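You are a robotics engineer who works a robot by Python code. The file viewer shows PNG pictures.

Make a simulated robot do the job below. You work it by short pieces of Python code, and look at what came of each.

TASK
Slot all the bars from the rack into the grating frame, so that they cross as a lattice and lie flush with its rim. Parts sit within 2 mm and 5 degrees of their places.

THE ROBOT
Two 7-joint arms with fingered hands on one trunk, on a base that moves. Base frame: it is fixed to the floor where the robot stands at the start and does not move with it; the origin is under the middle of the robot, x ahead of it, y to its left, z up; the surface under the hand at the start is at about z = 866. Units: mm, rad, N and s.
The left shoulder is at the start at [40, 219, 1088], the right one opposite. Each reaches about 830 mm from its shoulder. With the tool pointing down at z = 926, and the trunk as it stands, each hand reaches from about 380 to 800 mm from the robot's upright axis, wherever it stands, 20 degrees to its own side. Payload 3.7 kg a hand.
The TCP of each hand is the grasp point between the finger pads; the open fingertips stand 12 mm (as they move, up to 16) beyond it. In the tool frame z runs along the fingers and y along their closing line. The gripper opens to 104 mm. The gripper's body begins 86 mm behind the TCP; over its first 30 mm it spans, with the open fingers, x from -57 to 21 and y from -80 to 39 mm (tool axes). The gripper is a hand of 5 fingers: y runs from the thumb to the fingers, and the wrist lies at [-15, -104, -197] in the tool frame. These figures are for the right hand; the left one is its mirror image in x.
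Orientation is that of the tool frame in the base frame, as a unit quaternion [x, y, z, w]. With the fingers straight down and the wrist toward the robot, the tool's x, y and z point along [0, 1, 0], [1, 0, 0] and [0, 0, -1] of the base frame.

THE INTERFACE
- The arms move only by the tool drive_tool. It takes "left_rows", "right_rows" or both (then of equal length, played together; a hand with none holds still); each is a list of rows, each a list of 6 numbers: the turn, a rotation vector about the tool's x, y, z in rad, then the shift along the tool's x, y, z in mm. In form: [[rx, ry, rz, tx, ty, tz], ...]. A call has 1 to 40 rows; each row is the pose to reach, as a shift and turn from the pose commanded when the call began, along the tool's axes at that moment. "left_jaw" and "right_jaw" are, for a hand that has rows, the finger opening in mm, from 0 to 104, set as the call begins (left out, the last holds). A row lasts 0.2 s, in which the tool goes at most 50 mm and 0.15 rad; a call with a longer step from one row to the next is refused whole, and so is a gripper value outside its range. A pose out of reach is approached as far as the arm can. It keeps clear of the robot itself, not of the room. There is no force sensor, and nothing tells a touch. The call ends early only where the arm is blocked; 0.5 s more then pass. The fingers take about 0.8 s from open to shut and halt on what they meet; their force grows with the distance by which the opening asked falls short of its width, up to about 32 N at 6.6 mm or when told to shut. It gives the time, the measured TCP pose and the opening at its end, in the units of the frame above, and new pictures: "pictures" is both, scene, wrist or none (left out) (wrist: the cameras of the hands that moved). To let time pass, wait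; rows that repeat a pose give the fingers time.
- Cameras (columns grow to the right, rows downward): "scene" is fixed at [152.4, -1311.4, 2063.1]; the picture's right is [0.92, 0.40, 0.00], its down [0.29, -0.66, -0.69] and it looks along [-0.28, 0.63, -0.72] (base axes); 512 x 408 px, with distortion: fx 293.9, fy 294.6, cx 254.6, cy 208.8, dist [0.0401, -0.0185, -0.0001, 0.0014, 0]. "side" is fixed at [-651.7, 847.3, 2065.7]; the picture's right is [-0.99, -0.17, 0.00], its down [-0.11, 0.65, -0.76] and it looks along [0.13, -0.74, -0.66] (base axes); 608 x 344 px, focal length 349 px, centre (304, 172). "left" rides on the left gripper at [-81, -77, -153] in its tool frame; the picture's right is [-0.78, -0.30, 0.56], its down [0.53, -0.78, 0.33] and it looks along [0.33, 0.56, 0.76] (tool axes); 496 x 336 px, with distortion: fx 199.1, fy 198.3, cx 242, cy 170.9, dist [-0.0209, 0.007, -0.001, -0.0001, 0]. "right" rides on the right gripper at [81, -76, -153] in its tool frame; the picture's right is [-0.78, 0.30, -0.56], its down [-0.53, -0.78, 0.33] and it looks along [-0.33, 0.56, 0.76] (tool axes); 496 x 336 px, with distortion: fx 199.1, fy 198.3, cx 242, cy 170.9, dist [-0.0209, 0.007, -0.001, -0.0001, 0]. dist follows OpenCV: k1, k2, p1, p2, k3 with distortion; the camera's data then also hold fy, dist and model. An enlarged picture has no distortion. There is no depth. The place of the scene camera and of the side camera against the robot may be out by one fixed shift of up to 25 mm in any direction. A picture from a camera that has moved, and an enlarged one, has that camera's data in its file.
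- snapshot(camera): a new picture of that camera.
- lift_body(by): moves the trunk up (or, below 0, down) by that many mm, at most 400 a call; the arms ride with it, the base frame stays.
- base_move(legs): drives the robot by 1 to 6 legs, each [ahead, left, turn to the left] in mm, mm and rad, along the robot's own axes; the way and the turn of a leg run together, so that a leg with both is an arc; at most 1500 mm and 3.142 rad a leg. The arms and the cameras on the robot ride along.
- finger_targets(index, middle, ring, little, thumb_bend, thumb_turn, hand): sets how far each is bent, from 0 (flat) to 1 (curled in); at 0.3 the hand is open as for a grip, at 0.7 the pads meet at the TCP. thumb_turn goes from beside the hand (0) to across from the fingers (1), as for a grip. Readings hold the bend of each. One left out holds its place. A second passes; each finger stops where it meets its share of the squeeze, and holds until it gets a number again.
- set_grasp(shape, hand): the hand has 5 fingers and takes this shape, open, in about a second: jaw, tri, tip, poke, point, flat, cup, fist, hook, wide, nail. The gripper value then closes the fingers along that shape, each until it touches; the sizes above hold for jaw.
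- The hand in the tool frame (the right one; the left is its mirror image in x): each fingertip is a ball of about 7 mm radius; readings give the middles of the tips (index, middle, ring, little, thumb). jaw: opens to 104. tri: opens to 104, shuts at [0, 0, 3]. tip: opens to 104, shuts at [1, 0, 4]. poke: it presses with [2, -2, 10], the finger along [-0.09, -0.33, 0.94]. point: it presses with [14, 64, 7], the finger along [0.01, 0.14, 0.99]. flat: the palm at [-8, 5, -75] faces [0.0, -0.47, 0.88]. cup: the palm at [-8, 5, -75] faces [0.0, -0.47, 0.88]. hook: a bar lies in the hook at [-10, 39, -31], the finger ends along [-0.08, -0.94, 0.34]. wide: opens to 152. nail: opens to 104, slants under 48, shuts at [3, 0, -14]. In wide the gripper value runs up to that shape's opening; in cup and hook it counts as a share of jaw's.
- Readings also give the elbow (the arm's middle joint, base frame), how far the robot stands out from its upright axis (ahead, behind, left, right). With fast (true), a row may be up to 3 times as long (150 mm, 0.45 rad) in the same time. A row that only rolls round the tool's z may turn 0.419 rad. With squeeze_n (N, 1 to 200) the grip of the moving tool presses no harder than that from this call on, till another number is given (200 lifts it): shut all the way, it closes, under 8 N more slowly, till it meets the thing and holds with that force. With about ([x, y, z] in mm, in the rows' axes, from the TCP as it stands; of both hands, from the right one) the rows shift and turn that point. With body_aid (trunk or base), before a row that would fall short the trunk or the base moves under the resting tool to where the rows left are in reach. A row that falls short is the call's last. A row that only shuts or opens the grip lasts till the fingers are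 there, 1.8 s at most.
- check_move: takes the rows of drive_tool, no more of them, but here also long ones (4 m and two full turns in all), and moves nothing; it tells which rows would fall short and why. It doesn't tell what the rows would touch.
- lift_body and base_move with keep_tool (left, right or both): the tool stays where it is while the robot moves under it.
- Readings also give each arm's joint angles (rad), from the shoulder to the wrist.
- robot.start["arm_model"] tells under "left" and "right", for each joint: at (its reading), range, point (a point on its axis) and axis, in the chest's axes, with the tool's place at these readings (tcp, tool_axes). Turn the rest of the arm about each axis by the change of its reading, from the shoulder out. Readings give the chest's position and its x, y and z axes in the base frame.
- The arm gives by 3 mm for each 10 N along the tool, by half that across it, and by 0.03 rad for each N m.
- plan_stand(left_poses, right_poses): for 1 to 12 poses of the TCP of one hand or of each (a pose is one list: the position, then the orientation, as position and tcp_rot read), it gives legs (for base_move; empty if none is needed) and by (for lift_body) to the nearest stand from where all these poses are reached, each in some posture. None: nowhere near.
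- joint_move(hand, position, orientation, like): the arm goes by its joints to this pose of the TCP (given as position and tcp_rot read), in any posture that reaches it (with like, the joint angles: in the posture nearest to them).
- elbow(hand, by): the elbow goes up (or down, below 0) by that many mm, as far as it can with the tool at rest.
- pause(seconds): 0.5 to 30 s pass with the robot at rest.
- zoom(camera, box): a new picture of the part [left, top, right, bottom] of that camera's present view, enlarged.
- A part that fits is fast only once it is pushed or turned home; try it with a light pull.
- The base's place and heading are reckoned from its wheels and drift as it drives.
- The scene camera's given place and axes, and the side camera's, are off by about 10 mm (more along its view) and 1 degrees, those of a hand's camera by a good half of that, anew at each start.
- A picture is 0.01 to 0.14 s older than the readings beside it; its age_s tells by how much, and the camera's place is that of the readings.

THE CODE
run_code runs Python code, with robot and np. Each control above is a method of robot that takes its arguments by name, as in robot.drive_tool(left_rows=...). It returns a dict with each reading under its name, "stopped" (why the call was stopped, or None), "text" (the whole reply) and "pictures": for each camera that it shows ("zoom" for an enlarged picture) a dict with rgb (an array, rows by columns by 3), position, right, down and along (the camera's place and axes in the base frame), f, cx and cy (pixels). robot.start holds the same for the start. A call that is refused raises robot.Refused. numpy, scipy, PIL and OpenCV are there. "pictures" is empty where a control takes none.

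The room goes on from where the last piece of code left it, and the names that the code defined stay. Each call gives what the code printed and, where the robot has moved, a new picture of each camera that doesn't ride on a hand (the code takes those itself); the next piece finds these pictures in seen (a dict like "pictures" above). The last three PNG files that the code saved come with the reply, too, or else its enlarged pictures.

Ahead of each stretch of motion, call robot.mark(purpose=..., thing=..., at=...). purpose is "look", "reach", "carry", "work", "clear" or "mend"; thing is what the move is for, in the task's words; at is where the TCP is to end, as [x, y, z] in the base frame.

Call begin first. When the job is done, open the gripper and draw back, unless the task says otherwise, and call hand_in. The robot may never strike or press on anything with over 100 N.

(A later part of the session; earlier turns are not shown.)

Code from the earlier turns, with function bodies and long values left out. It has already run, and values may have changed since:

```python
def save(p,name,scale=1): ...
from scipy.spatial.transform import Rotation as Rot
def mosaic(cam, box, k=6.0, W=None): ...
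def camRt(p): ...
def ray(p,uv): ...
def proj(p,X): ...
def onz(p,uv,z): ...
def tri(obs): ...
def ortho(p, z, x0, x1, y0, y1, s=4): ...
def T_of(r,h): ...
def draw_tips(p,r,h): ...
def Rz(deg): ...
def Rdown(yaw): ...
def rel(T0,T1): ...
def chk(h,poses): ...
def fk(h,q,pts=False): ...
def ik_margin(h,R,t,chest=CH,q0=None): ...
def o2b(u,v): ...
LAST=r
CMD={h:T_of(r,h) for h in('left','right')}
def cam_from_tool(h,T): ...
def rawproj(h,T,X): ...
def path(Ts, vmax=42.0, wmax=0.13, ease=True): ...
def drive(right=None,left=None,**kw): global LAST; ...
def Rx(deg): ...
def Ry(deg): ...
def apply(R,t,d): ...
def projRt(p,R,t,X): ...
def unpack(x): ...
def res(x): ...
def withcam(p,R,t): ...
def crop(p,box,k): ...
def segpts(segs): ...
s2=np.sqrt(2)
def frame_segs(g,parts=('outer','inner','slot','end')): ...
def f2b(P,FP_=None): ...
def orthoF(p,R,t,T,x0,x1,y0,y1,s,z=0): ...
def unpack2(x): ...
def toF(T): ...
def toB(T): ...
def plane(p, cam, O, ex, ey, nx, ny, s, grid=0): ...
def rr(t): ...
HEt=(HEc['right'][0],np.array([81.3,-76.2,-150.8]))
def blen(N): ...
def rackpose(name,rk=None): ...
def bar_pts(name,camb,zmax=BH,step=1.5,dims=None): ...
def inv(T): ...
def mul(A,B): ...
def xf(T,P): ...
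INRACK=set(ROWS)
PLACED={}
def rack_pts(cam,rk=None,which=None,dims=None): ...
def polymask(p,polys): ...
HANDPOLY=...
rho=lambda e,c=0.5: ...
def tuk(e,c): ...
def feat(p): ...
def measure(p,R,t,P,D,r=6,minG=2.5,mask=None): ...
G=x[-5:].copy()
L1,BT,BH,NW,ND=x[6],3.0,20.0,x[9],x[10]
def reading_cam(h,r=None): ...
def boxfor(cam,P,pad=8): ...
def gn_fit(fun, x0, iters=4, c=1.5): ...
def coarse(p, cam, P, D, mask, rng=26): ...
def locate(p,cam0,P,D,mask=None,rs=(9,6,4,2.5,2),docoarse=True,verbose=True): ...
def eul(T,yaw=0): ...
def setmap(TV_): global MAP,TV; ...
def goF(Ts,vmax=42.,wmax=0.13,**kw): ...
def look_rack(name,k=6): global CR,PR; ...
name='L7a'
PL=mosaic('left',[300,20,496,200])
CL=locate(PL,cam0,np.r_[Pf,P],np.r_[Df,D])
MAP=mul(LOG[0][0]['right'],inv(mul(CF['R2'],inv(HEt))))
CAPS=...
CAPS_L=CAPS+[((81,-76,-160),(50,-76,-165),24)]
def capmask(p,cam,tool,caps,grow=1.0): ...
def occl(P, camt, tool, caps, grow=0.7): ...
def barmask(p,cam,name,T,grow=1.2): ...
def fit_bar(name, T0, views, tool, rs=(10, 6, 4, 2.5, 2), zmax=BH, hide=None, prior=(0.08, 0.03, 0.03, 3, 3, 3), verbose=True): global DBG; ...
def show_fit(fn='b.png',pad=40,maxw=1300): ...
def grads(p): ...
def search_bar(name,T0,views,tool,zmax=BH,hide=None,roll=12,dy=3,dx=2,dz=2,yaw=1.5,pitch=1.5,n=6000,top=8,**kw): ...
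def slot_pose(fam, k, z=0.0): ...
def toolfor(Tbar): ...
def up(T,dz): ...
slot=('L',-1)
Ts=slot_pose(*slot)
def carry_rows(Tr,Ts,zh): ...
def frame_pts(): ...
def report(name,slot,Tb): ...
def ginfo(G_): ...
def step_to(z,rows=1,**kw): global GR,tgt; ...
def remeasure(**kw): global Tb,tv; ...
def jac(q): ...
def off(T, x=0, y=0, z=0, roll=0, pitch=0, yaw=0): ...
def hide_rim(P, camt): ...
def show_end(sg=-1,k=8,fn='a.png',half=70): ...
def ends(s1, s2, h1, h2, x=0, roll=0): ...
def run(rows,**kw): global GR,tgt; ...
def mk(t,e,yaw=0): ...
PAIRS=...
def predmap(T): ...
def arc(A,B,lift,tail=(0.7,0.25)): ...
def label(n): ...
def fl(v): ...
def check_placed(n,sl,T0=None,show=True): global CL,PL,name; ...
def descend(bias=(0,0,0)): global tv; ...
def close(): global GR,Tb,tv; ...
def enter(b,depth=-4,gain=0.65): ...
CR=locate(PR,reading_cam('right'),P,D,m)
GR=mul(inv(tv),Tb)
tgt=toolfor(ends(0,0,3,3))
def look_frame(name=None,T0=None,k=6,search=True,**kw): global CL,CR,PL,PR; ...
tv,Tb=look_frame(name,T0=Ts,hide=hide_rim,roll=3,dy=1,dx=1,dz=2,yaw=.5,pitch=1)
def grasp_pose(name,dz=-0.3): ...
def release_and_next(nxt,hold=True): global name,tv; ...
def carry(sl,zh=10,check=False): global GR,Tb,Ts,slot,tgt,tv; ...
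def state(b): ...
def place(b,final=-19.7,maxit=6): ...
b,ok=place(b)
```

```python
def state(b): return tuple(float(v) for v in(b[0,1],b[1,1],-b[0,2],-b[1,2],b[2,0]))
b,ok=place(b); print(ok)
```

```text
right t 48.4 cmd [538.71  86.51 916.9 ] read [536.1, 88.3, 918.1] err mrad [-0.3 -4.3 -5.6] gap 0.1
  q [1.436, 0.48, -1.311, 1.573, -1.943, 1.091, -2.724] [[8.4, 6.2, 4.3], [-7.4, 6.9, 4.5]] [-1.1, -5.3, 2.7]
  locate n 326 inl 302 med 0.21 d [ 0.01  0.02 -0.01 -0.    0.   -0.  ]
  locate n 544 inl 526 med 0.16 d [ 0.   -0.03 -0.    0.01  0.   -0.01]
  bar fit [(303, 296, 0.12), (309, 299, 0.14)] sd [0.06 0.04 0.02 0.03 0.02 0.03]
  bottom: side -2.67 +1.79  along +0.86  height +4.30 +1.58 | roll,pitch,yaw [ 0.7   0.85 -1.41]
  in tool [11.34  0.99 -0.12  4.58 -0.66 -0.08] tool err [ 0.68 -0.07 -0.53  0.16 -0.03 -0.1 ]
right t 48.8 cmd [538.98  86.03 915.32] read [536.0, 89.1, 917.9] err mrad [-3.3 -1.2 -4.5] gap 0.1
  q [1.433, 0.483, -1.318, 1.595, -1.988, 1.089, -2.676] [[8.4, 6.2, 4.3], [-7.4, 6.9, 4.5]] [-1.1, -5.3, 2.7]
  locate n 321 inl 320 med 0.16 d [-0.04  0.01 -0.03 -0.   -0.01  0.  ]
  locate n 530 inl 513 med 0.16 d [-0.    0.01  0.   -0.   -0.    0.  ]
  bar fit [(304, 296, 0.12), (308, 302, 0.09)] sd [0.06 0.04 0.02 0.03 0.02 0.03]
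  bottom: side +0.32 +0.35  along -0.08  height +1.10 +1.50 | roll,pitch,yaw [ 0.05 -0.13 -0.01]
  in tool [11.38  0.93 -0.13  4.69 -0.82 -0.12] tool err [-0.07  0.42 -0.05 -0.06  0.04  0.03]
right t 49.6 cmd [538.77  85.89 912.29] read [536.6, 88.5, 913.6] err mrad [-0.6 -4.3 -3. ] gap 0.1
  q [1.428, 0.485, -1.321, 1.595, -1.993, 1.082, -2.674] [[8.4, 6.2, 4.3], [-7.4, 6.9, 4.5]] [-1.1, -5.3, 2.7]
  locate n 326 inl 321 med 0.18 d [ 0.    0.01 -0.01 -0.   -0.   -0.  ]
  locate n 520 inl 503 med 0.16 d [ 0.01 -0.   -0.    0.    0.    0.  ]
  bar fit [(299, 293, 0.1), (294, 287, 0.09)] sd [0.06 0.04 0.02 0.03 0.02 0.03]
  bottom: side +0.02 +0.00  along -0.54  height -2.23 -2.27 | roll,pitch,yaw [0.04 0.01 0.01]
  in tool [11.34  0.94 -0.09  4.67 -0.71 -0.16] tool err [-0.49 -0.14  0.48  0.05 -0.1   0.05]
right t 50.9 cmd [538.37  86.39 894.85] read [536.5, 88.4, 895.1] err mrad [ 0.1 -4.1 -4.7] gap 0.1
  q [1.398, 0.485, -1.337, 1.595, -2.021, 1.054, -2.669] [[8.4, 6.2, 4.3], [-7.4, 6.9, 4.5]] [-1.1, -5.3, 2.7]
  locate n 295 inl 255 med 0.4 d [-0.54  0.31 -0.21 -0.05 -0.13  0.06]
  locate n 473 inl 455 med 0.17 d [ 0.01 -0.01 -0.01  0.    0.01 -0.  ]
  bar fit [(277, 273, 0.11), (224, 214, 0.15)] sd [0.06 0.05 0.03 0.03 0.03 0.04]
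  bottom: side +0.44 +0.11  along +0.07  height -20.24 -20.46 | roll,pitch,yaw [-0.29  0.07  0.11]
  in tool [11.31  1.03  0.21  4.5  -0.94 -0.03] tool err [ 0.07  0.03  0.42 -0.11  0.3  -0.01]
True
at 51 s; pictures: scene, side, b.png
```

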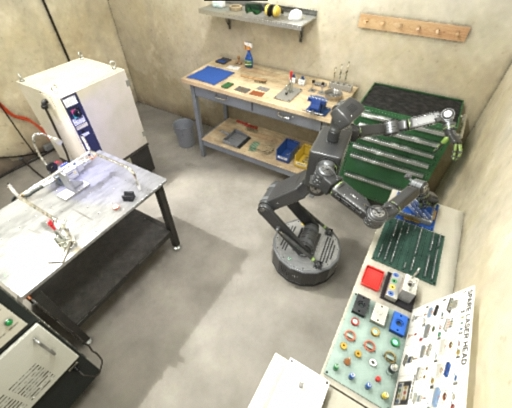

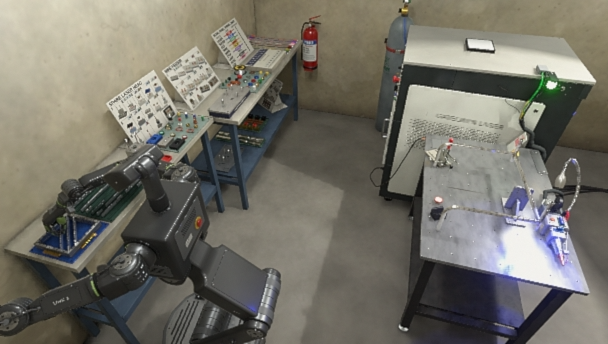

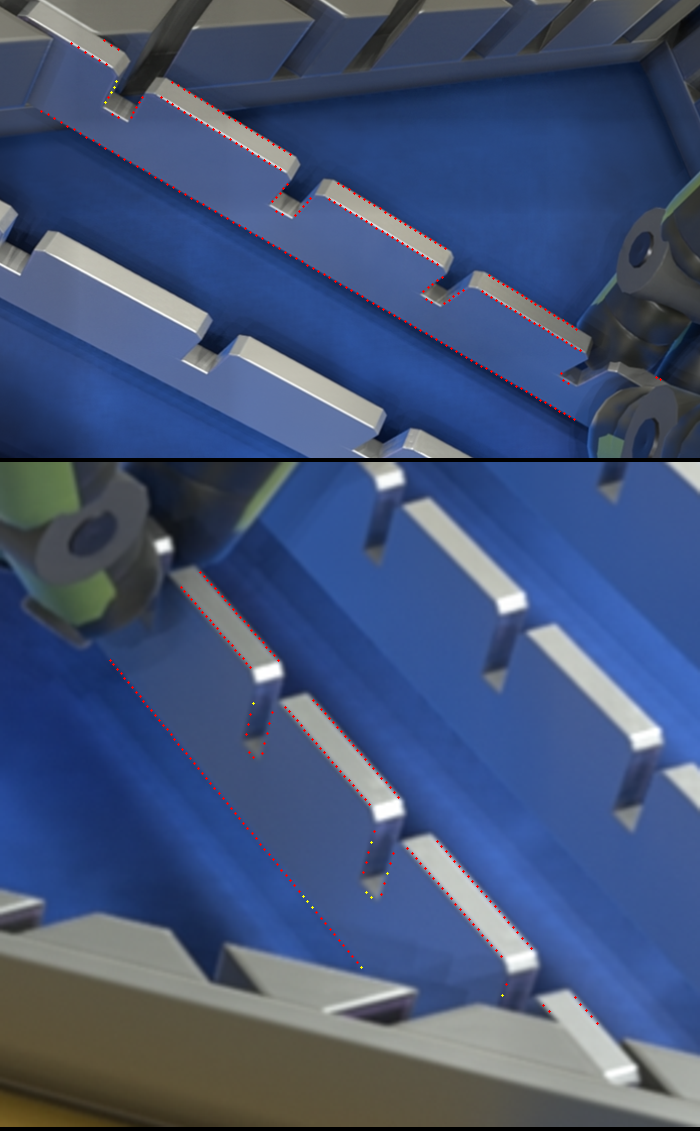

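```python
def wall_pts(camt):
    a,p,w=G[2],G[3],G[4]; hw=w/s2; S=[]
    for k in range(1,5):
        for c in(k*p*s2-a,a-k*p*s2):
            for sg in(-1,1): S.append(((a,c+sg*hw,-3),(a,c+sg*hw,-18),6))
    P,D=segpts(S); Ps=[];Ds=[]
    for i in range(4):
        R=Rz(90*i)
        if (R.T@camt)[0]<a-40: Ps.append(P@R.T); Ds.append(D@R.T)
    P=np.concatenate(Ps);D=np.concatenate(Ds); k=np.ones(len(P),bool)
    for f in np.linspace(0.15,1,7):
        Q=P+(camt-P)*((P[:,2]*(1-f)-P[:,2])/(camt[2]-P[:,2]))[:,None]; k&=np.abs(Q[:,:2]).max(1)<a
    for n,(sl,T) in PLACED.items():
        Ti=inv(T); q0=xf(Ti,P); c=xf(Ti,camt); k&=np.abs(q0[:,1])>3
        for yy in(-2.2,0,2.2):
            u=(yy-q0[:,1])/(c[1]-q0[:,1]+1e-9); q=q0+(c-q0)*u[:,None]; k&=~((u>0)&(u<1)&(q[:,2]>-0.7)&(np.abs(q[:,0])<blen(int(n[1]))/2+0.7))
    return P[k],D[k]
_locate=locate
def locate(p,cam0,P,D,mask=None,**kw):
    if p['cam']=='right' and cam0[1][1]>-130 and np.abs(P[:,:2]).max()<95:
        P2,D2=wall_pts(cam0[1]); P=np.r_[P,P2]; D=np.r_[D,D2]
    return _locate(p,cam0,P,D,mask,**kw)
P,D=frame_pts(); m=polymask(PR,[HANDPOLY])|capmask(PR,CR,tv,CAPS,2)|barmask(PR,CR,name,Tb,1.2)
c=locate(PR,CR,P,D,m,docoarse=False,rs=(5,3,2)); report(name,slot,fit_bar(name,Tb,[(PR,c,CAPS),(PL,CL,CAPS_L)],tv,rs=(3,2),hide=hide_rim))
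def fetch(nxt,sl,zh=8,hold=True):
    prev=(name,slot); release_and_next(nxt,hold); check_placed(*prev); e=descend()
    if abs(e[0])>2 or abs(e[1])>2.2 or e[2]<-1.2 or e[2]>1.8 or np.abs(e[3:]).max()>1: print('GRASP OFF'); return None
    close(); return carry(sl,zh,check=True)
b=fetch('L5a',('L',2))
```

```text
locate n 424 inl 413 med 0.18 d [-4.12  1.6  -3.7  -0.31 -1.04  0.45]
  bar fit [(276, 271, 0.09), (224, 219, 0.14)] sd [0.06 0.05 0.03 0.03 0.03 0.04]
  bottom: side +0.50 +0.39  along +0.04  height -20.11 -20.00 | roll,pitch,yaw [-0.21 -0.03  0.03]
right t 52.6 cmd [538.37  86.39 912.28] read [534.4, 88.3, 914.1] err mrad [-1.7 -3.2 -4.6] gap 8.1
right t 55.9 cmd [ 404.84 -283.23  898.92] read [404.1, -281.4, 901.6] err mrad [-3.7 -4.4 -6.5] gap 8.1
  locate n 1220 inl 1130 med 0.29 d [ 2.14 -1.38  0.18  0.64 -1.14  1.1 ]
  tool F [ -61.76 -372.82    6.04] rot [-7.98 -0.03 -0.11]  bar in tool [12.96 -2.26 15.95]
  hover err [ 0.01  0.24 -1.39  0.02 -0.02 -0.11]
  bar fit [(494, 490, 0.07)] sd [0.13 0.11 0.06 0.3  0.19 0.29]
  placed L7b  bottom: side +0.34 +0.22  along -0.34  height -20.25 -20.28 | roll,pitch,yaw [-0.01  0.01  0.04]
right t 56.8 cmd [ 404.78 -283.15  882.51] read [403.7, -281.9, 884.0] err mrad [-3.5 -4.6 -9.8] gap 8.1
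  locate n 1093 inl 1007 med 0.33 d [ 2.76 -1.48  0.17 -1.4  -1.58  0.57]
  tool F [ -62.05 -373.24  -11.46] rot [-7.97 -0.01 -0.14]  bar in tool [13.38  0.47 -1.34]
  grasp err [-0.42 -0.4   1.04  0.03 -0.   -0.14] F [-0.25 -0.42 -1.09] [[8.0, 11.2, 3.5], [-8.8, 11.6, 3.5]] [-0.4, -13.8, 2.7]
right t 58.1 cmd [ 404.78 -283.15  882.51] read [403.5, -282.0, 884.1] err mrad [-3.4 -4.7 -8.5] gap 0.0
  tips [[8.1, 7.3, 4.0], [-9.1, 6.4, 4.6]] [0.8, -6.5, 2.5]
  locate n 1067 inl 945 med 0.35 d [ 2.6  -1.32  0.13 -1.52 -1.58  0.54]
  tool F [ -62.24 -373.35  -11.4 ] rot [-7.95 -0.05 -0.13]  bar in tool [13.48  0.65 -1.26]
  bar fit [(155, 153, 0.07)] sd [0.43 0.36 0.25 0.05 0.14 0.21]
  bar in rack [-0.23  0.3  -0.54 -0.81 -0.47  0.11] in tool [13.25  1.02 -1.75  7.14 -0.44  0.21]
right t 59.2 cmd [ 404.5  -283.07  914.87] read [403.1, -283.1, 916.9] err mrad [-6.8  1.6 -6.7] gap 0.0
  locate n 1200 inl 1101 med 0.27 d [ 2.75 -1.   -0.28 -0.89 -2.23  0.53]
  tool F [ -62.6  -373.19   20.32] rot [-7.41  0.8  -0.09]  bar in tool [12.9  -3.12 30.43]
  bar fit [(235, 226, 0.11)] sd [0.09 0.3  0.19 0.06 0.15 0.23]
  lifted, in tool [13.35  1.09 -1.46  6.75 -1.25  1.25]
right t 62.7 cmd [560.34 101.66 921.31] read [557.2, 103.4, 923.4] err mrad [-2.8 -8.8 -0.2] gap 0.0
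  q [1.419, 0.429, -1.286, 1.504, -1.991, 1.049, -2.745] [[8.2, 6.0, 4.1], [-8.8, 6.4, 3.3]] [0.8, -6.5, 2.5]
  locate n 329 inl 326 med 0.2 d [ 0.02  0.09 -0.03 -0.02  0.   -0.  ]
  locate n 517 inl 500 med 0.16 d [ 0.03  0.02 -0.02  0.    0.02  0.01]
  bar fit [(231, 228, 0.14), (229, 226, 0.17)] sd [0.07 0.06 0.04 0.03 0.03 0.04]
  bottom: side -2.05 +0.19  along +1.27  height +9.55 +8.88 | roll,pitch,yaw [-1.12  0.31 -0.99]
  in tool [13.27  0.75 -1.7   5.97 -0.56  0.21] tool err [ 1.29 -0.8  -1.16 -0.33 -0.34  0.04]
at 63 s; pictures: scene, side, a.png, b.png
```

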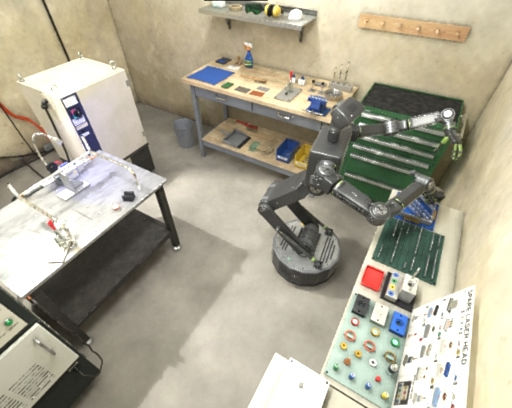

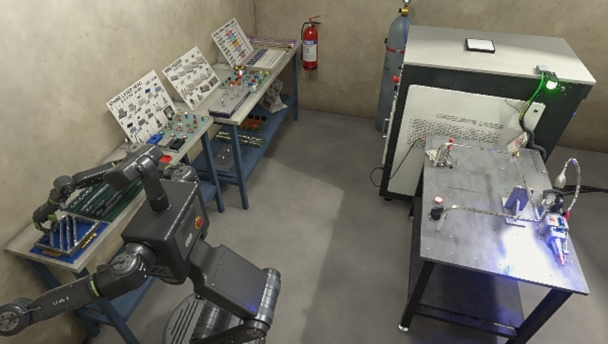

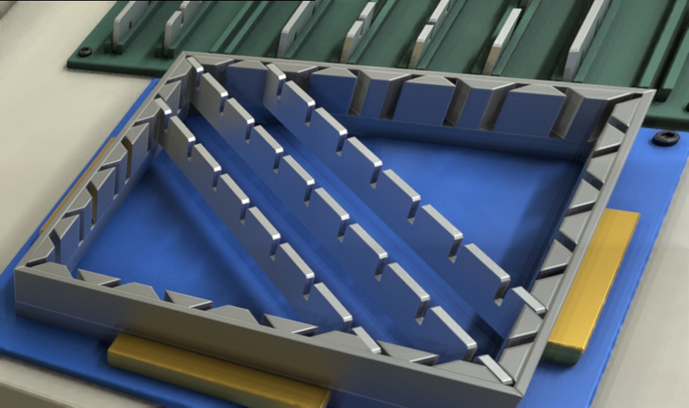

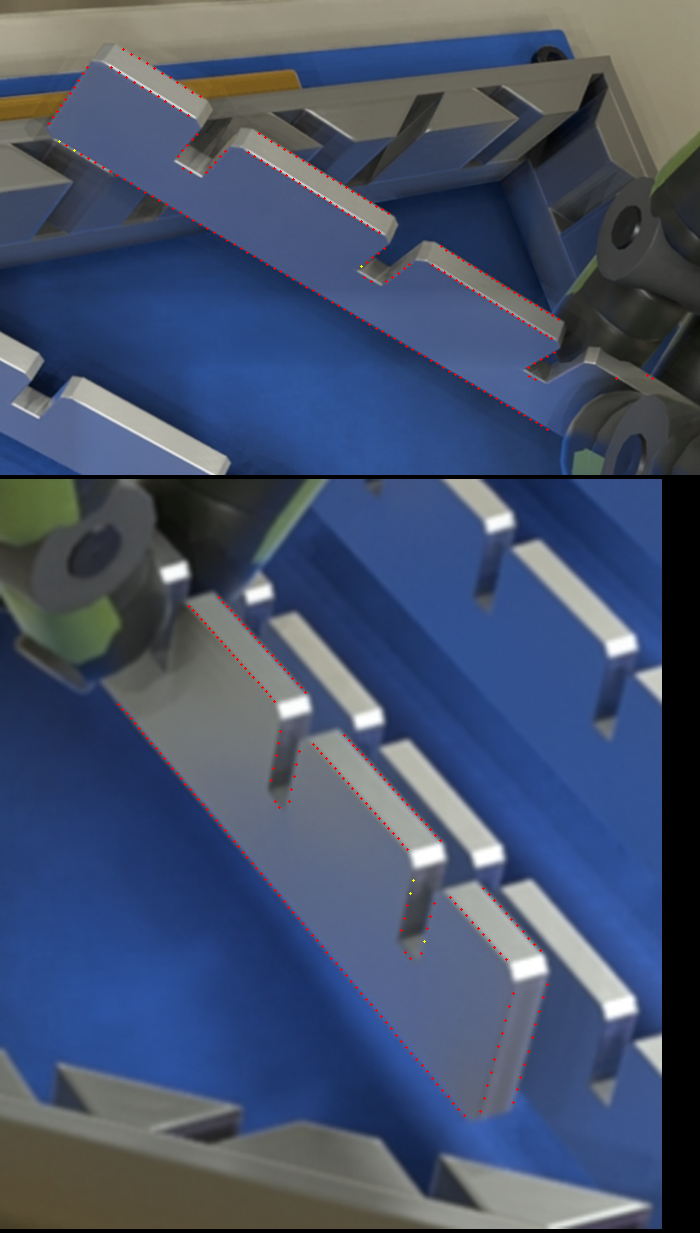

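```python
b,ok=place(b,final=-18); print(ok)
```

```text
right t 63.4 cmd [561.82 101.43 914.47] read [560.1, 103.7, 916.8] err mrad [-4.3 -6.3 -8.9] gap 0.0
  q [1.417, 0.417, -1.297, 1.482, -1.991, 1.056, -2.747] [[8.2, 6.0, 4.1], [-8.8, 6.4, 3.3]] [0.8, -6.5, 2.5]
  locate n 295 inl 256 med 0.3 d [-0.07 -2.53 -0.07  0.57 -0.02  0.05]
  locate n 496 inl 479 med 0.16 d [-0.01 -0.01  0.    0.   -0.01 -0.  ]
  bar fit [(229, 224, 0.23), (229, 221, 0.09)] sd [0.07 0.06 0.04 0.04 0.03 0.04]
  bottom: side -0.29 +0.44  along -1.12  height +1.66 +1.46 | roll,pitch,yaw [ 0.3   0.09 -0.32]
  in tool [13.23  1.07 -1.06  6.06 -1.06  0.57] tool err [-1.11 -0.07  0.25  0.22  0.64 -0.64]
right t 63.8 cmd [561.16 101.95 914.12] read [560.3, 104.1, 916.3] err mrad [ 2.7 -5.6 -3.7] gap 0.0
  q [1.417, 0.415, -1.299, 1.482, -2.0, 1.059, -2.733] [[8.2, 6.0, 4.1], [-10.2, 6.0, 4.1]] [0.8, -6.5, 2.5]
  locate n 296 inl 256 med 0.3 d [-0.22 -0.63 -0.01  0.13 -0.04  0.02]
  locate n 494 inl 476 med 0.17 d [ 0.    0.01 -0.   -0.    0.    0.  ]
  bar fit [(227, 215, 0.17), (229, 224, 0.11)] sd [0.07 0.06 0.04 0.04 0.03 0.04]
  bottom: side +2.07 -0.48  along -1.10  height +0.82 +1.24 | roll,pitch,yaw [ 0.1  -0.19  1.13]
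  in tool [13.1   1.16 -0.97  5.73 -1.4   1.49] tool err [-0.58  0.61  0.16  0.4   0.08  0.31]
right t 64.4 cmd [560.08 102.4  914.25] read [557.5, 105.1, 915.3] err mrad [-3.9 -3.6 -3.8] gap 0.0
  q [1.412, 0.421, -1.295, 1.487, -1.99, 1.047, -2.752] [[8.2, 6.0, 4.1], [-10.2, 6.0, 4.1]] [0.8, -6.5, 2.5]
  locate n 315 inl 310 med 0.18 d [-0.02  0.05 -0.04 -0.01 -0.    0.  ]
  locate n 487 inl 468 med 0.17 d [-0.   -0.01 -0.    0.    0.   -0.  ]
  bar fit [(231, 230, 0.16), (228, 228, 0.15)] sd [0.07 0.06 0.04 0.03 0.03 0.04]
  bottom: side +0.60 +0.37  along +1.14  height +1.51 +1.56 | roll,pitch,yaw [-0.7  -0.02  0.1 ]
  in tool [13.08  0.83 -1.56  5.59 -1.01  1.26] tool err [ 1.16  0.58  0.22 -0.55 -0.44  0.29]
right t 64.8 cmd [560.5  101.71 913.91] read [558.8, 104.8, 916.1] err mrad [-5.5 -0.7  2. ] gap 0.0
  q [1.415, 0.415, -1.295, 1.477, -1.979, 1.054, -2.759] [[8.2, 6.0, 4.1], [-10.2, 6.0, 4.1]] [0.8, -6.5, 2.5]
  locate n 319 inl 319 med 0.16 d [ 0.04  0.09 -0.02 -0.02  0.01 -0.  ]
  locate n 488 inl 470 med 0.16 d [-0.    0.01  0.   -0.   -0.    0.01]
  bar fit [(231, 230, 0.12), (228, 226, 0.14)] sd [0.07 0.06 0.04 0.03 0.03 0.04]
  bottom: side +0.63 +0.32  along +0.27  height +1.29 +1.03 | roll,pitch,yaw [-0.14  0.11  0.14]
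  in tool [13.08  0.85 -1.58  5.59 -1.    1.26] tool err [-0.12  0.23  0.11 -0.14  0.09  0.11]
right t 65.6 cmd [560.37 101.43 911.08] read [558.5, 104.4, 911.2] err mrad [-1.6 -3.8 -3.5] gap 0.0
  q [1.415, 0.412, -1.3, 1.47, -1.976, 1.056, -2.77] [[8.2, 6.0, 4.1], [-10.2, 6.0, 4.1]] [0.8, -6.5, 2.5]
  locate n 325 inl 324 med 0.18 d [-0.03 -0.02 -0.02  0.   -0.01  0.  ]
  locate n 477 inl 459 med 0.17 d [ 0.    0.01  0.   -0.    0.    0.  ]
  bar fit [(225, 224, 0.14), (214, 212, 0.15)] sd [0.07 0.06 0.04 0.03 0.03 0.04]
  bottom: side -0.48 -0.02  along +0.35  height -2.45 -1.88 | roll,pitch,yaw [ 0.36 -0.25 -0.2 ]
  in tool [13.1   0.85 -1.56  5.55 -1.07  1.28] tool err [ 0.33 -0.25  0.38  0.41 -0.15 -0.28]
right t 66.7 cmd [560.67 101.24 895.18] read [557.9, 103.9, 896.7] err mrad [ -3.3  -1.5 -10.7] gap 0.0
  q [1.386, 0.421, -1.307, 1.477, -1.995, 1.021, -2.766] [[7.2, 6.0, 3.1], [-10.2, 6.0, 4.1]] [-0.6, -7.1, 3.5]
  locate n 325 inl 323 med 0.15 d [-0.02  0.   -0.01 -0.   -0.    0.  ]
  locate n 447 inl 430 med 0.16 d [-0.   -0.02 -0.01  0.01  0.   -0.01]
  bar fit [(216, 214, 0.1), (172, 172, 0.08)] sd [0.07 0.07 0.04 0.04 0.03 0.04]
  bottom: side -0.29 -0.40  along -0.53  height -16.99 -16.64 | roll,pitch,yaw [-0.35 -0.16  0.05]
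  in tool [12.74  0.76 -1.73  5.31 -1.36  1.54] tool err [-0.08 -0.21 -1.03 -0.1   0.14 -0.22]
False
at 67 s; pictures: scene, side, b.png
```

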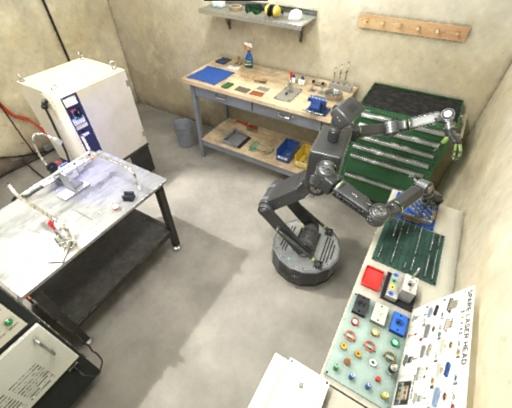

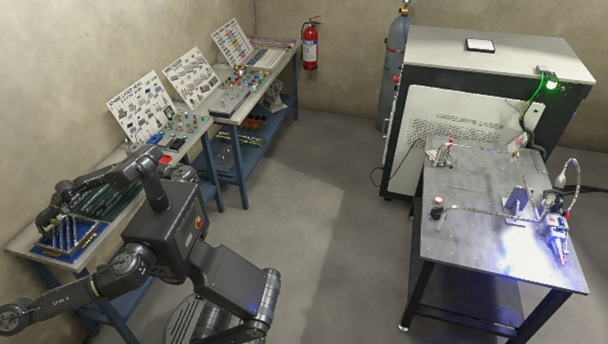

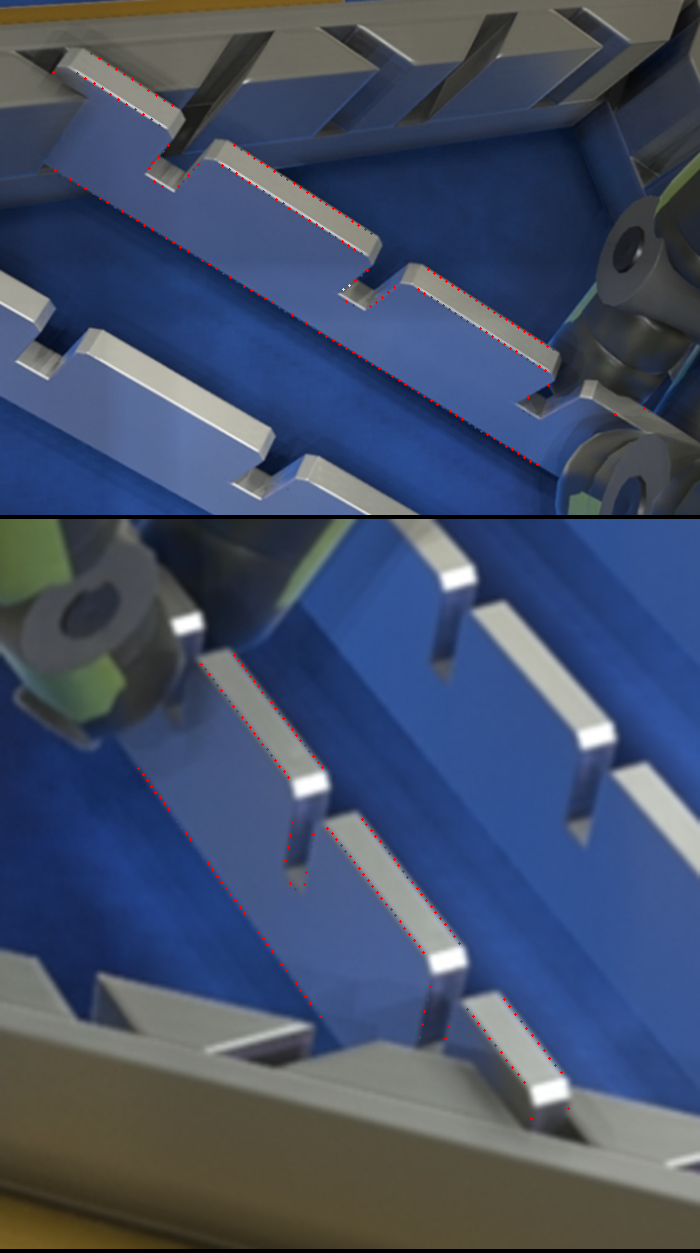

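```python
def best_locate(p,inits,P,D,m,ntry=10):
    P2,D2=wall_pts(inits[0][1]); Pa,Da=np.r_[P,P2],np.r_[D,D2]
    def sc(c_):
        mm,n,w=measure(p,*c_,Pa,Da,r=2,mask=m); return (w*np.exp(-0.5*(((projRt(p,*c_,Pa)-mm)*n).sum(1)/0.4)**2)).sum()
    c=[_locate(p,i,Pa,Da,m,verbose=False,docoarse=dc,rs=rs_) for i in inits for dc,rs_ in((True,(8,5,3,2)),(True,(4,3,2)),(False,(10,7,4,2.5,2)))]
    best=max(c,key=sc); sb=sc(best); rs=np.random.RandomState(1)
    for i in range(ntry):
        R=Rot.from_rotvec(rs.randn(3)*0.007).as_matrix(); piv=best[1]+best[0][:,2]*190+best[0][:,0]*-50
        c_=_locate(p,(R@best[0],piv+R@(best[1]-piv)+best[0][:,2]*rs.randn()*0.8),Pa,Da,m,verbose=False,docoarse=False,rs=(5,3,2)); s_=sc(c_)
        if s_>sb: best,sb=c_,s_
    return best
def look_frame(name=None,T0=None,k=6,**kw):
    global PR,CR,PL,CL
    P,D=frame_pts(); cam0=reading_cam('right'); cam1=apply(*cam0,CAMBIAS); tool0=mul(cam1,inv(HEt))
    Q=P[~occl(P,cam0[1],tool0,CAPS)]
    if name: Q=np.r_[Q,xf(mul(tool0,GR) if T0 is None else T0,[[blen(int(name[1]))/2,0,0],[blen(int(name[1]))/2,0,20],[-15,0,0],[-15,0,20]])]
    bx=boxfor(cam0,Q); bx[2]=min(bx[2],420)
    PR=mosaic('right',bx,k); PL=mosaic('left',boxfor(CL,np.r_[P,P+[0,0,35]],4),k)
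    Tg_=(mul(tool0,GR) if T0 is None else T0) if name else None
    hm=polymask(PR,[HANDPOLY])|capmask(PR,cam1,tool0,CAPS,2)
    for it in range(2):
        m=hm|barmask(PR,cam1 if it==0 else CR,name,Tg_,3 if it==0 else 1.2) if name else hm
        CR=best_locate(PR,[cam0,cam1],P,D,m) if it==0 else locate(PR,CR,P,D,m,docoarse=False,rs=(3,2))
        tv=mul(CR,inv(HEt))
        if name and it==0 and T0 is None: Tg_=mul(tv,GR)
        m=capmask(PL,CL,tv,CAPS_L,3)
        if name: m|=barmask(PL,CL,name,Tg_,2)
        CL=locate(PL,CL,P,D,m,rs=(4,2.5,2),docoarse=(it==0),verbose=(it==1)); views=[(PR,CR,CAPS),(PL,CL,CAPS_L)]
        if not name: return tv,None
        if it==0:
            Tg_=search_bar(name,Tg_,views,tv,verbose=False,prior=(.2,.05,.05,3,3,3),**kw); T_,M,e=DBG
            if (np.abs(e)<1).mean()<0.9:
                print('  wide search'); kw2={**kw,**dict(roll=20,dy=5,dx=2,dz=3,yaw=4,pitch=4,n=40000)}
                T2=search_bar(name,Tg_,views,tv,verbose=False,prior=(.3,.05,.05,3,3,3),**kw2)
                if (np.abs(DBG[2])<1).sum()>(np.abs(e)<1).sum(): Tg_=T2
        else: Tg_=fit_bar(name,Tg_,views,tv,rs=(2.5,2),hide=kw.get('hide'))
    CAMBIAS[:]=0.6*CAMBIAS+0.4*np.array(rel(cam0,CR))
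    return tv,Tg_
CAMBIAS=np.array(rel(reading_cam('right'),CR)); print(CAMBIAS*[1e3,1e3,1e3,1,1,1])
b=fetch('L5b',('L',-2))
```

```text
[ 0.52  0.13 -1.09  1.36 -1.19  1.91]
right t 68.4 cmd [560.67 101.24 911.05] read [559.2, 104.3, 912.7] err mrad [ -3.3  -1.5 -10.7] gap 8.5
right t 71.0 cmd [ 597.26 -144.73  898.29] read [596.7, -142.6, 899.0] err mrad [-4.9 -3.4 -7.7] gap 8.6
  locate n 271 inl 261 med 0.15 d [ 3.19  0.07 -0.47  0.24 -0.55  0.17]
  tool F [ 112.55 -212.66    3.5 ] rot [-8.22 -0.25 -0.25]  bar in tool [14.23 -2.57 13.28]
  hover err [-1.21  0.54  1.21 -0.22 -0.23 -0.26]
  bar fit [(332, 332, 0.09)] sd [0.15 0.17 0.09 0.32 0.17 0.31]
  placed L5a  bottom: side +0.19 +0.05  along -0.22  height -19.48 -19.71 | roll,pitch,yaw [0.08 0.1  0.06]
right t 71.9 cmd [ 596.65 -143.34  884.43] read [596.8, -139.2, 886.2] err mrad [-2.6 -2.5 -4.9] gap 8.6
  locate n 227 inl 218 med 0.19 d [ 6.12  0.53  0.04  0.56 -1.19 -0.59]
  tool F [ 112.57 -209.89   -8.85] rot [-7.92  0.09  0.25]  bar in tool [11.39 -0.93  1.13]
  grasp err [ 1.56  0.92 -1.41  0.08  0.07  0.26] F [0.72 1.56 1.53] [[9.1, 12.8, 4.1], [-9.2, 12.0, 4.3]] [-0.9, -13.5, 3.5]
GRASP OFF
at 72 s; pictures: scene, side, a.png, b.png
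```

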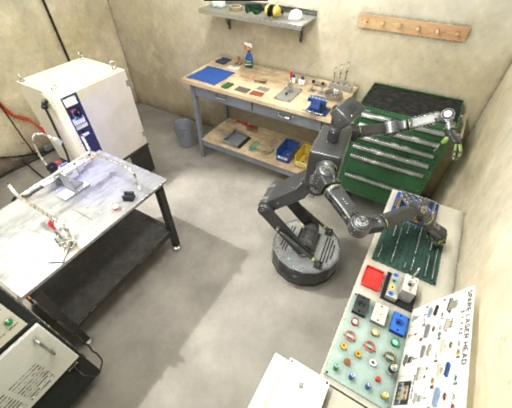

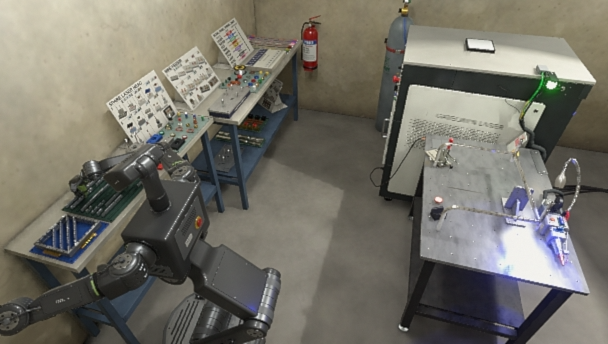

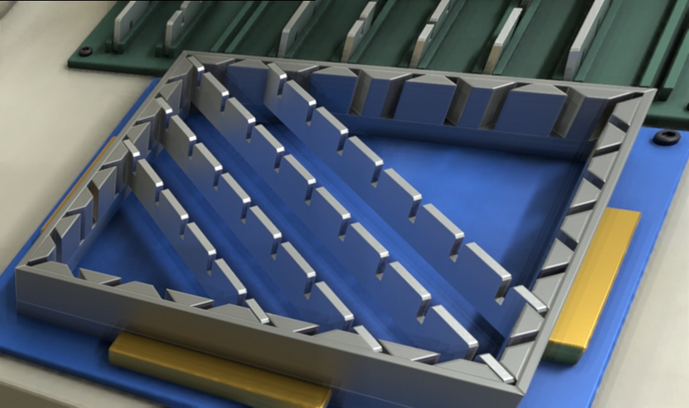

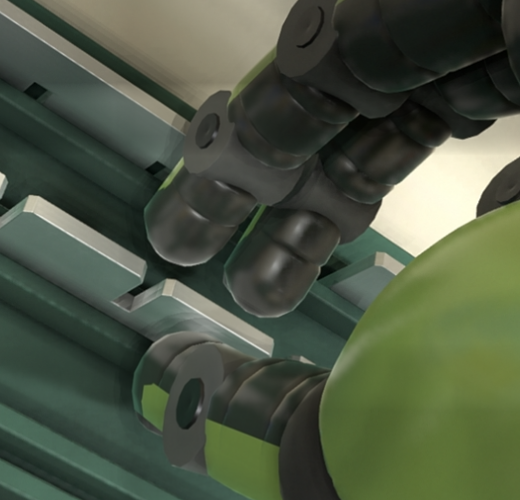

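```python
def blend(A,B,w):
    d=np.array(rel(A,B))*w; return apply(*A,d)
def descend():
    global tv
    setmap(tv); Tg=grasp_pose(name); Cm=blend(predmap(Tg),mul(MAP,Tg),0.45)
    drive(right=[up(Cm,11),up(Cm,3.5),Cm]); return at_grasp()
def at_grasp():
    global tv
    Tg=grasp_pose(name); tv=look_rack(name); e=ginfo(mul(inv(Tg),tv)); print('  grasp err',e,LAST['right_fingertips'][:2],LAST['right_fingertips'][4]); PAIRS.append((CMD['right'],tv))
    crop(PR,(880,700,1400,1200),1).save('b.png'); return e
def trim_grasp(g=0.6):
    setmap(tv); drive(right=[mul(MAP,blend(tv,grasp_pose(name),g))]); return at_grasp()
def grasp_ok(e): return abs(e[0])<2 and abs(e[1])<2.2 and -1.0<e[2]<1.8 and np.abs(e[3:]).max()<1
e=trim_grasp()
if grasp_ok(e): close(); b=carry(('L',-2),8,check=True)
```

```text
right t 72.5 cmd [ 596.11 -144.22  883.51] read [596.7, -141.8, 885.7] err mrad [-3.2 -0.4 -0.6] gap 8.6
  locate n 234 inl 224 med 0.18 d [ 4.62  1.31  0.15  0.37 -0.25  0.82]
  tool F [ 112.09 -211.48  -10.08] rot [-7.91  0.11  0.28]  bar in tool [12.99 -0.3  -0.01]
  grasp err [-0.03  0.28 -0.27  0.09  0.09  0.29] [[9.1, 12.8, 4.1], [-9.2, 12.0, 4.3]] [-0.9, -13.5, 3.5]
right t 73.4 cmd [ 596.11 -144.22  883.51] read [596.7, -141.8, 885.3] err mrad [-3.2 -0.4 -0.6] gap 0.0
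  tips [[9.1, 6.8, 3.6], [-8.7, 6.1, 3.4]] [-0.5, -7.1, 3.7]
  locate n 225 inl 195 med 0.31 d [5.71 2.48 0.43 0.15 0.05 0.92]
  tool F [ 112.06 -211.59  -10.6 ] rot [-7.95  0.08  0.29]  bar in tool [13.1  -0.2  -0.53]
  bar fit [(152, 151, 0.09)] sd [0.41 0.35 0.21 0.04 0.12 0.22]
  bar in rack [-0.45  0.09 -0.03 -1.8  -0.16  0.12] in tool [12.65 -0.11 -0.55  6.14 -0.24 -0.19]
right t 74.6 cmd [ 596.17 -143.91  916.45] read [595.4, -141.7, 918.1] err mrad [-7.5 -0.3 -7.4] gap 0.0
  locate n 191 inl 153 med 0.15 d [-2.8  -8.15 -2.27  1.85 -3.61 -0.15]
  tool F [ 110.24 -210.91   23.34] rot [-5.68  0.66 -0.26]  bar in tool [12.03 -1.65 33.56]
  bar fit [(227, 223, 0.1)] sd [0.09 0.29 0.18 0.05 0.17 0.26]
  lifted, in tool [13.02  0.87  0.05  6.18 -1.83  1.96]
right t 77.2 cmd [479.25  37.95 922.61] read [478.5, 39.8, 924.4] err mrad [-0.3 -2.2 -3.5] gap 0.0
  q [1.382, 0.721, -1.265, 1.895, -1.958, 1.086, -2.651] [[8.8, 6.4, 3.6], [-7.9, 6.8, 3.7]] [-0.5, -7.1, 3.7]
  locate n 485 inl 462 med 0.19 d [ 0.16  0.08  0.05 -0.02  0.04  0.  ]
  locate n 524 inl 515 med 0.15 d [ 0.08 -0.04 -0.05  0.03  0.04  0.03]
  bar fit [(227, 225, 0.14), (238, 234, 0.11)] sd [0.07 0.04 0.03 0.03 0.02 0.03]
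  bottom: side -0.77 +4.66  along -0.62  height +9.20 +6.98 | roll,pitch,yaw [-0.55  0.99 -2.4 ]
  in tool [12.87  0.27 -0.3   5.73 -0.79 -0.29] tool err [-0.88  2.34  0.44 -0.08  0.08 -0.09]
at 77 s; pictures: scene, side, b.png
```

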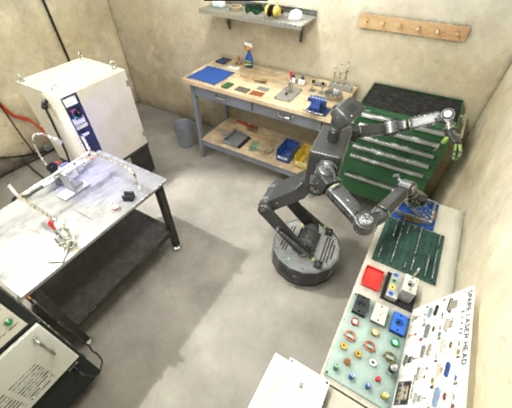

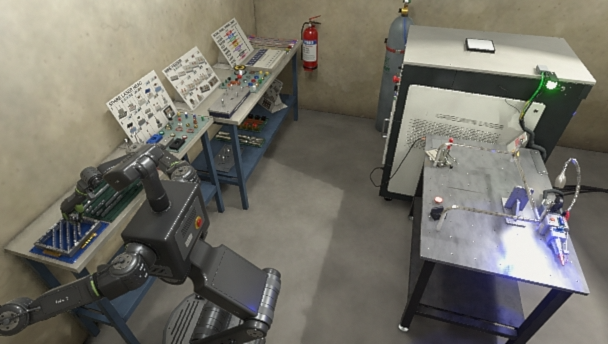

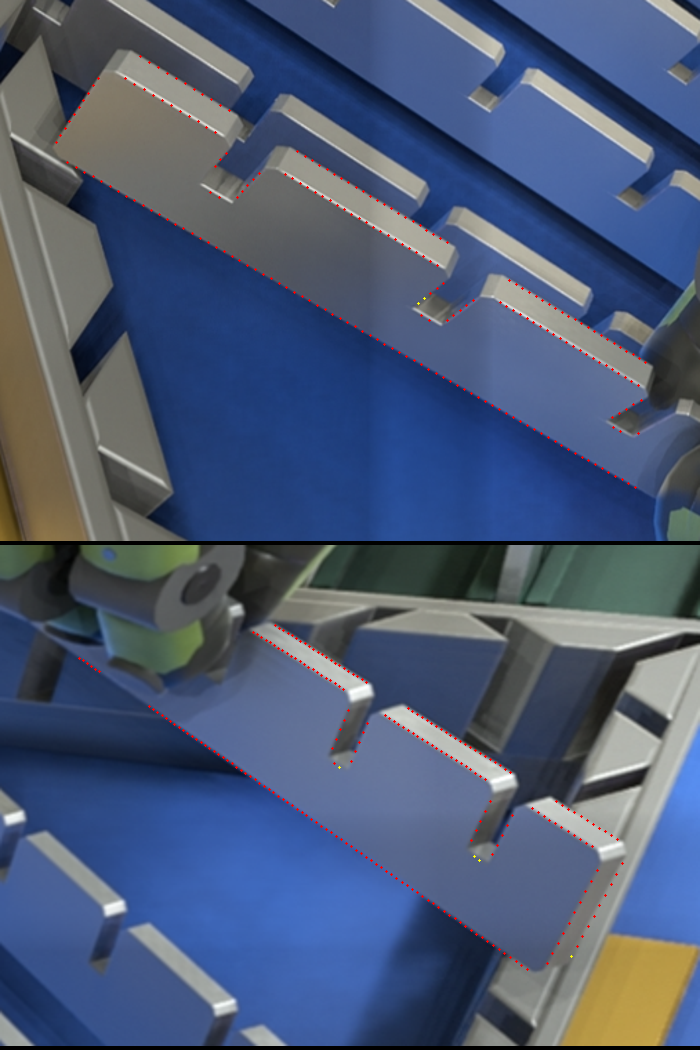

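```python
def place(b,final=-19.7,maxit=6):
    for it in range(maxit+1):
        s1,s2,h1,h2,x=state(b); hi,lo=max(h1,h2),min(h1,h2); sm=max(abs(s1),abs(s2))
        if (np.abs(DBG[2])<1).mean()<0.8: print('POOR FIT'); return b,False
        if hi<final+2.2 and hi<-3: return b,True
        if it==maxit: break
        if hi<-0.8 and sm<0.8:
            zs=[z for z in(-3.5,-7,-12,-17) if final+1.5<z<lo-0.5]+[final]; f=(h1-h2)/4*(len(zs)>1)
            run([ends(s1*.3,s2*.3,z+f*(i==0),z-f*(i==0),x*.3) for i,z in enumerate(zs)])
        elif lo>0.35:
            if sm<0.85 and abs(x)<1.3 and hi<4.6:
                g=0.4; zs=[z for z in(2.5,1.2) if z<lo-0.7]+[-0.2,-1.7]; run([ends(s1*g,s2*g,z,z,x*g) for z in zs])
            else:
                sc_,sd_=(s1+s2)/2,(s1-s2)/2; z=2.3 if lo>3.3 else max(1.2,min(lo,2.3)-0.6)
                sc_=float(np.clip(sc_*0.35,-.35,.35)); sd_=float(np.clip(sd_*0.2,-.15,.15)); xx=float(np.clip(x*0.4,-.45,.45))
                run([ends(sc_+sd_,sc_-sd_,(z+lo)/2,(z+lo)/2,xx)]*int(lo>5)+[ends(sc_+sd_,sc_-sd_,z,z,xx)])
        else: print('CONTACT'); return b,False
        b=remeasure(hide=hide_rim,yaw=2.5,pitch=2.5)
    return b,False
b,ok=place(b,final=-18); print(ok)
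```

```text
right t 77.9 cmd [477.29  37.34 917.05] read [475.3, 38.5, 918.0] err mrad [-0.5 -5.1 -4.7] gap 0.0
  q [1.381, 0.717, -1.281, 1.927, -2.023, 1.114, -2.576] [[8.8, 6.4, 3.6], [-7.9, 6.8, 3.7]] [-0.5, -7.1, 3.7]
  locate n 484 inl 457 med 0.2 d [ 0.12  0.05  0.04 -0.01  0.03  0.  ]
  locate n 513 inl 508 med 0.15 d [-0.  0.  0. -0. -0.  0.]
  bar fit [(227, 225, 0.13), (233, 228, 0.18)] sd [0.07 0.05 0.03 0.03 0.02 0.03]
  bottom: side -1.05 -0.83  along +0.45  height +1.72 +2.05 | roll,pitch,yaw [-0.23 -0.14 -0.1 ]
  in tool [12.85  0.21 -0.3   5.6  -0.71 -0.24] tool err [ 0.75 -1.34  0.24 -0.1  -0.23 -0.04]
right t 78.5 cmd [478.01  37.51 916.33] read [477.7, 39.1, 917.3] err mrad [ 1.7 -3.8 -6.2] gap 0.0
  q [1.384, 0.709, -1.283, 1.915, -2.012, 1.121, -2.583] [[8.8, 6.4, 3.6], [-7.9, 6.8, 3.7]] [-0.5, -7.1, 3.7]
  locate n 487 inl 463 med 0.2 d [ 0.16  0.06  0.05 -0.01  0.04  0.  ]
  locate n 517 inl 511 med 0.15 d [-0.01  0.   -0.   -0.   -0.   -0.  ]
  bar fit [(227, 224, 0.14), (232, 224, 0.18)] sd [0.07 0.05 0.03 0.03 0.02 0.03]
  bottom: side +0.07 +0.46  along +0.59  height +1.88 +1.98 | roll,pitch,yaw [ 0.21 -0.04 -0.17]
  in tool [12.86  0.21 -0.34  5.57 -0.71 -0.22] tool err [ 0.43  0.78 -0.62  0.25 -0.03 -0.17]
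right t 79.2 cmd [478.04  37.09 912.69] read [476.8, 38.6, 915.4] err mrad [-0.9  0.5  1.1] gap 0.0
  q [1.372, 0.717, -1.283, 1.923, -2.028, 1.108, -2.569] [[8.8, 6.4, 3.6], [-7.9, 6.8, 3.7]] [-0.5, -7.1, 3.7]
  locate n 484 inl 460 med 0.21 d [ 0.16  0.07  0.04 -0.02  0.04  0.  ]
  locate n 521 inl 516 med 0.15 d [-0.   -0.01 -0.    0.    0.   -0.  ]
  bar fit [(218, 215, 0.08), (225, 216, 0.15)] sd [0.07 0.05 0.03 0.03 0.03 0.03]
  bottom: side -0.09 -0.62  along +0.12  height -1.85 -1.10 | roll,pitch,yaw [-0.24 -0.33  0.23]
  in tool [12.9   0.2  -0.19  5.57 -1.35 -0.39] tool err [-0.04 -0.62 -0.36 -0.25  0.27  0.47]
right t 80.4 cmd [478.41  37.18 896.1 ] read [476.4, 39.7, 897.5] err mrad [-5.  -5.1 -5.7] gap 0.0
  q [1.34, 0.719, -1.297, 1.916, -2.054, 1.077, -2.58] [[8.8, 6.4, 3.6], [-7.9, 6.8, 3.7]] [-0.5, -7.1, 3.7]
  locate n 473 inl 452 med 0.19 d [ 0.11  0.07  0.04 -0.01  0.02  0.  ]
  locate n 507 inl 500 med 0.16 d [ 0.01  0.   -0.01  0.    0.01  0.  ]
  bar fit [(196, 193, 0.13), (198, 196, 0.13)] sd [0.08 0.05 0.04 0.04 0.03 0.03]
  bottom: side +0.42 +0.36  along -0.00  height -17.47 -18.40 | roll,pitch,yaw [-0.2   0.41  0.03]
  in tool [12.99  0.29 -0.33  5.49 -0.69 -0.06] tool err [-0.27  0.43  0.06 -0.11 -0.23 -0.37]
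True
at 80 s; pictures: scene, side, b.png
```

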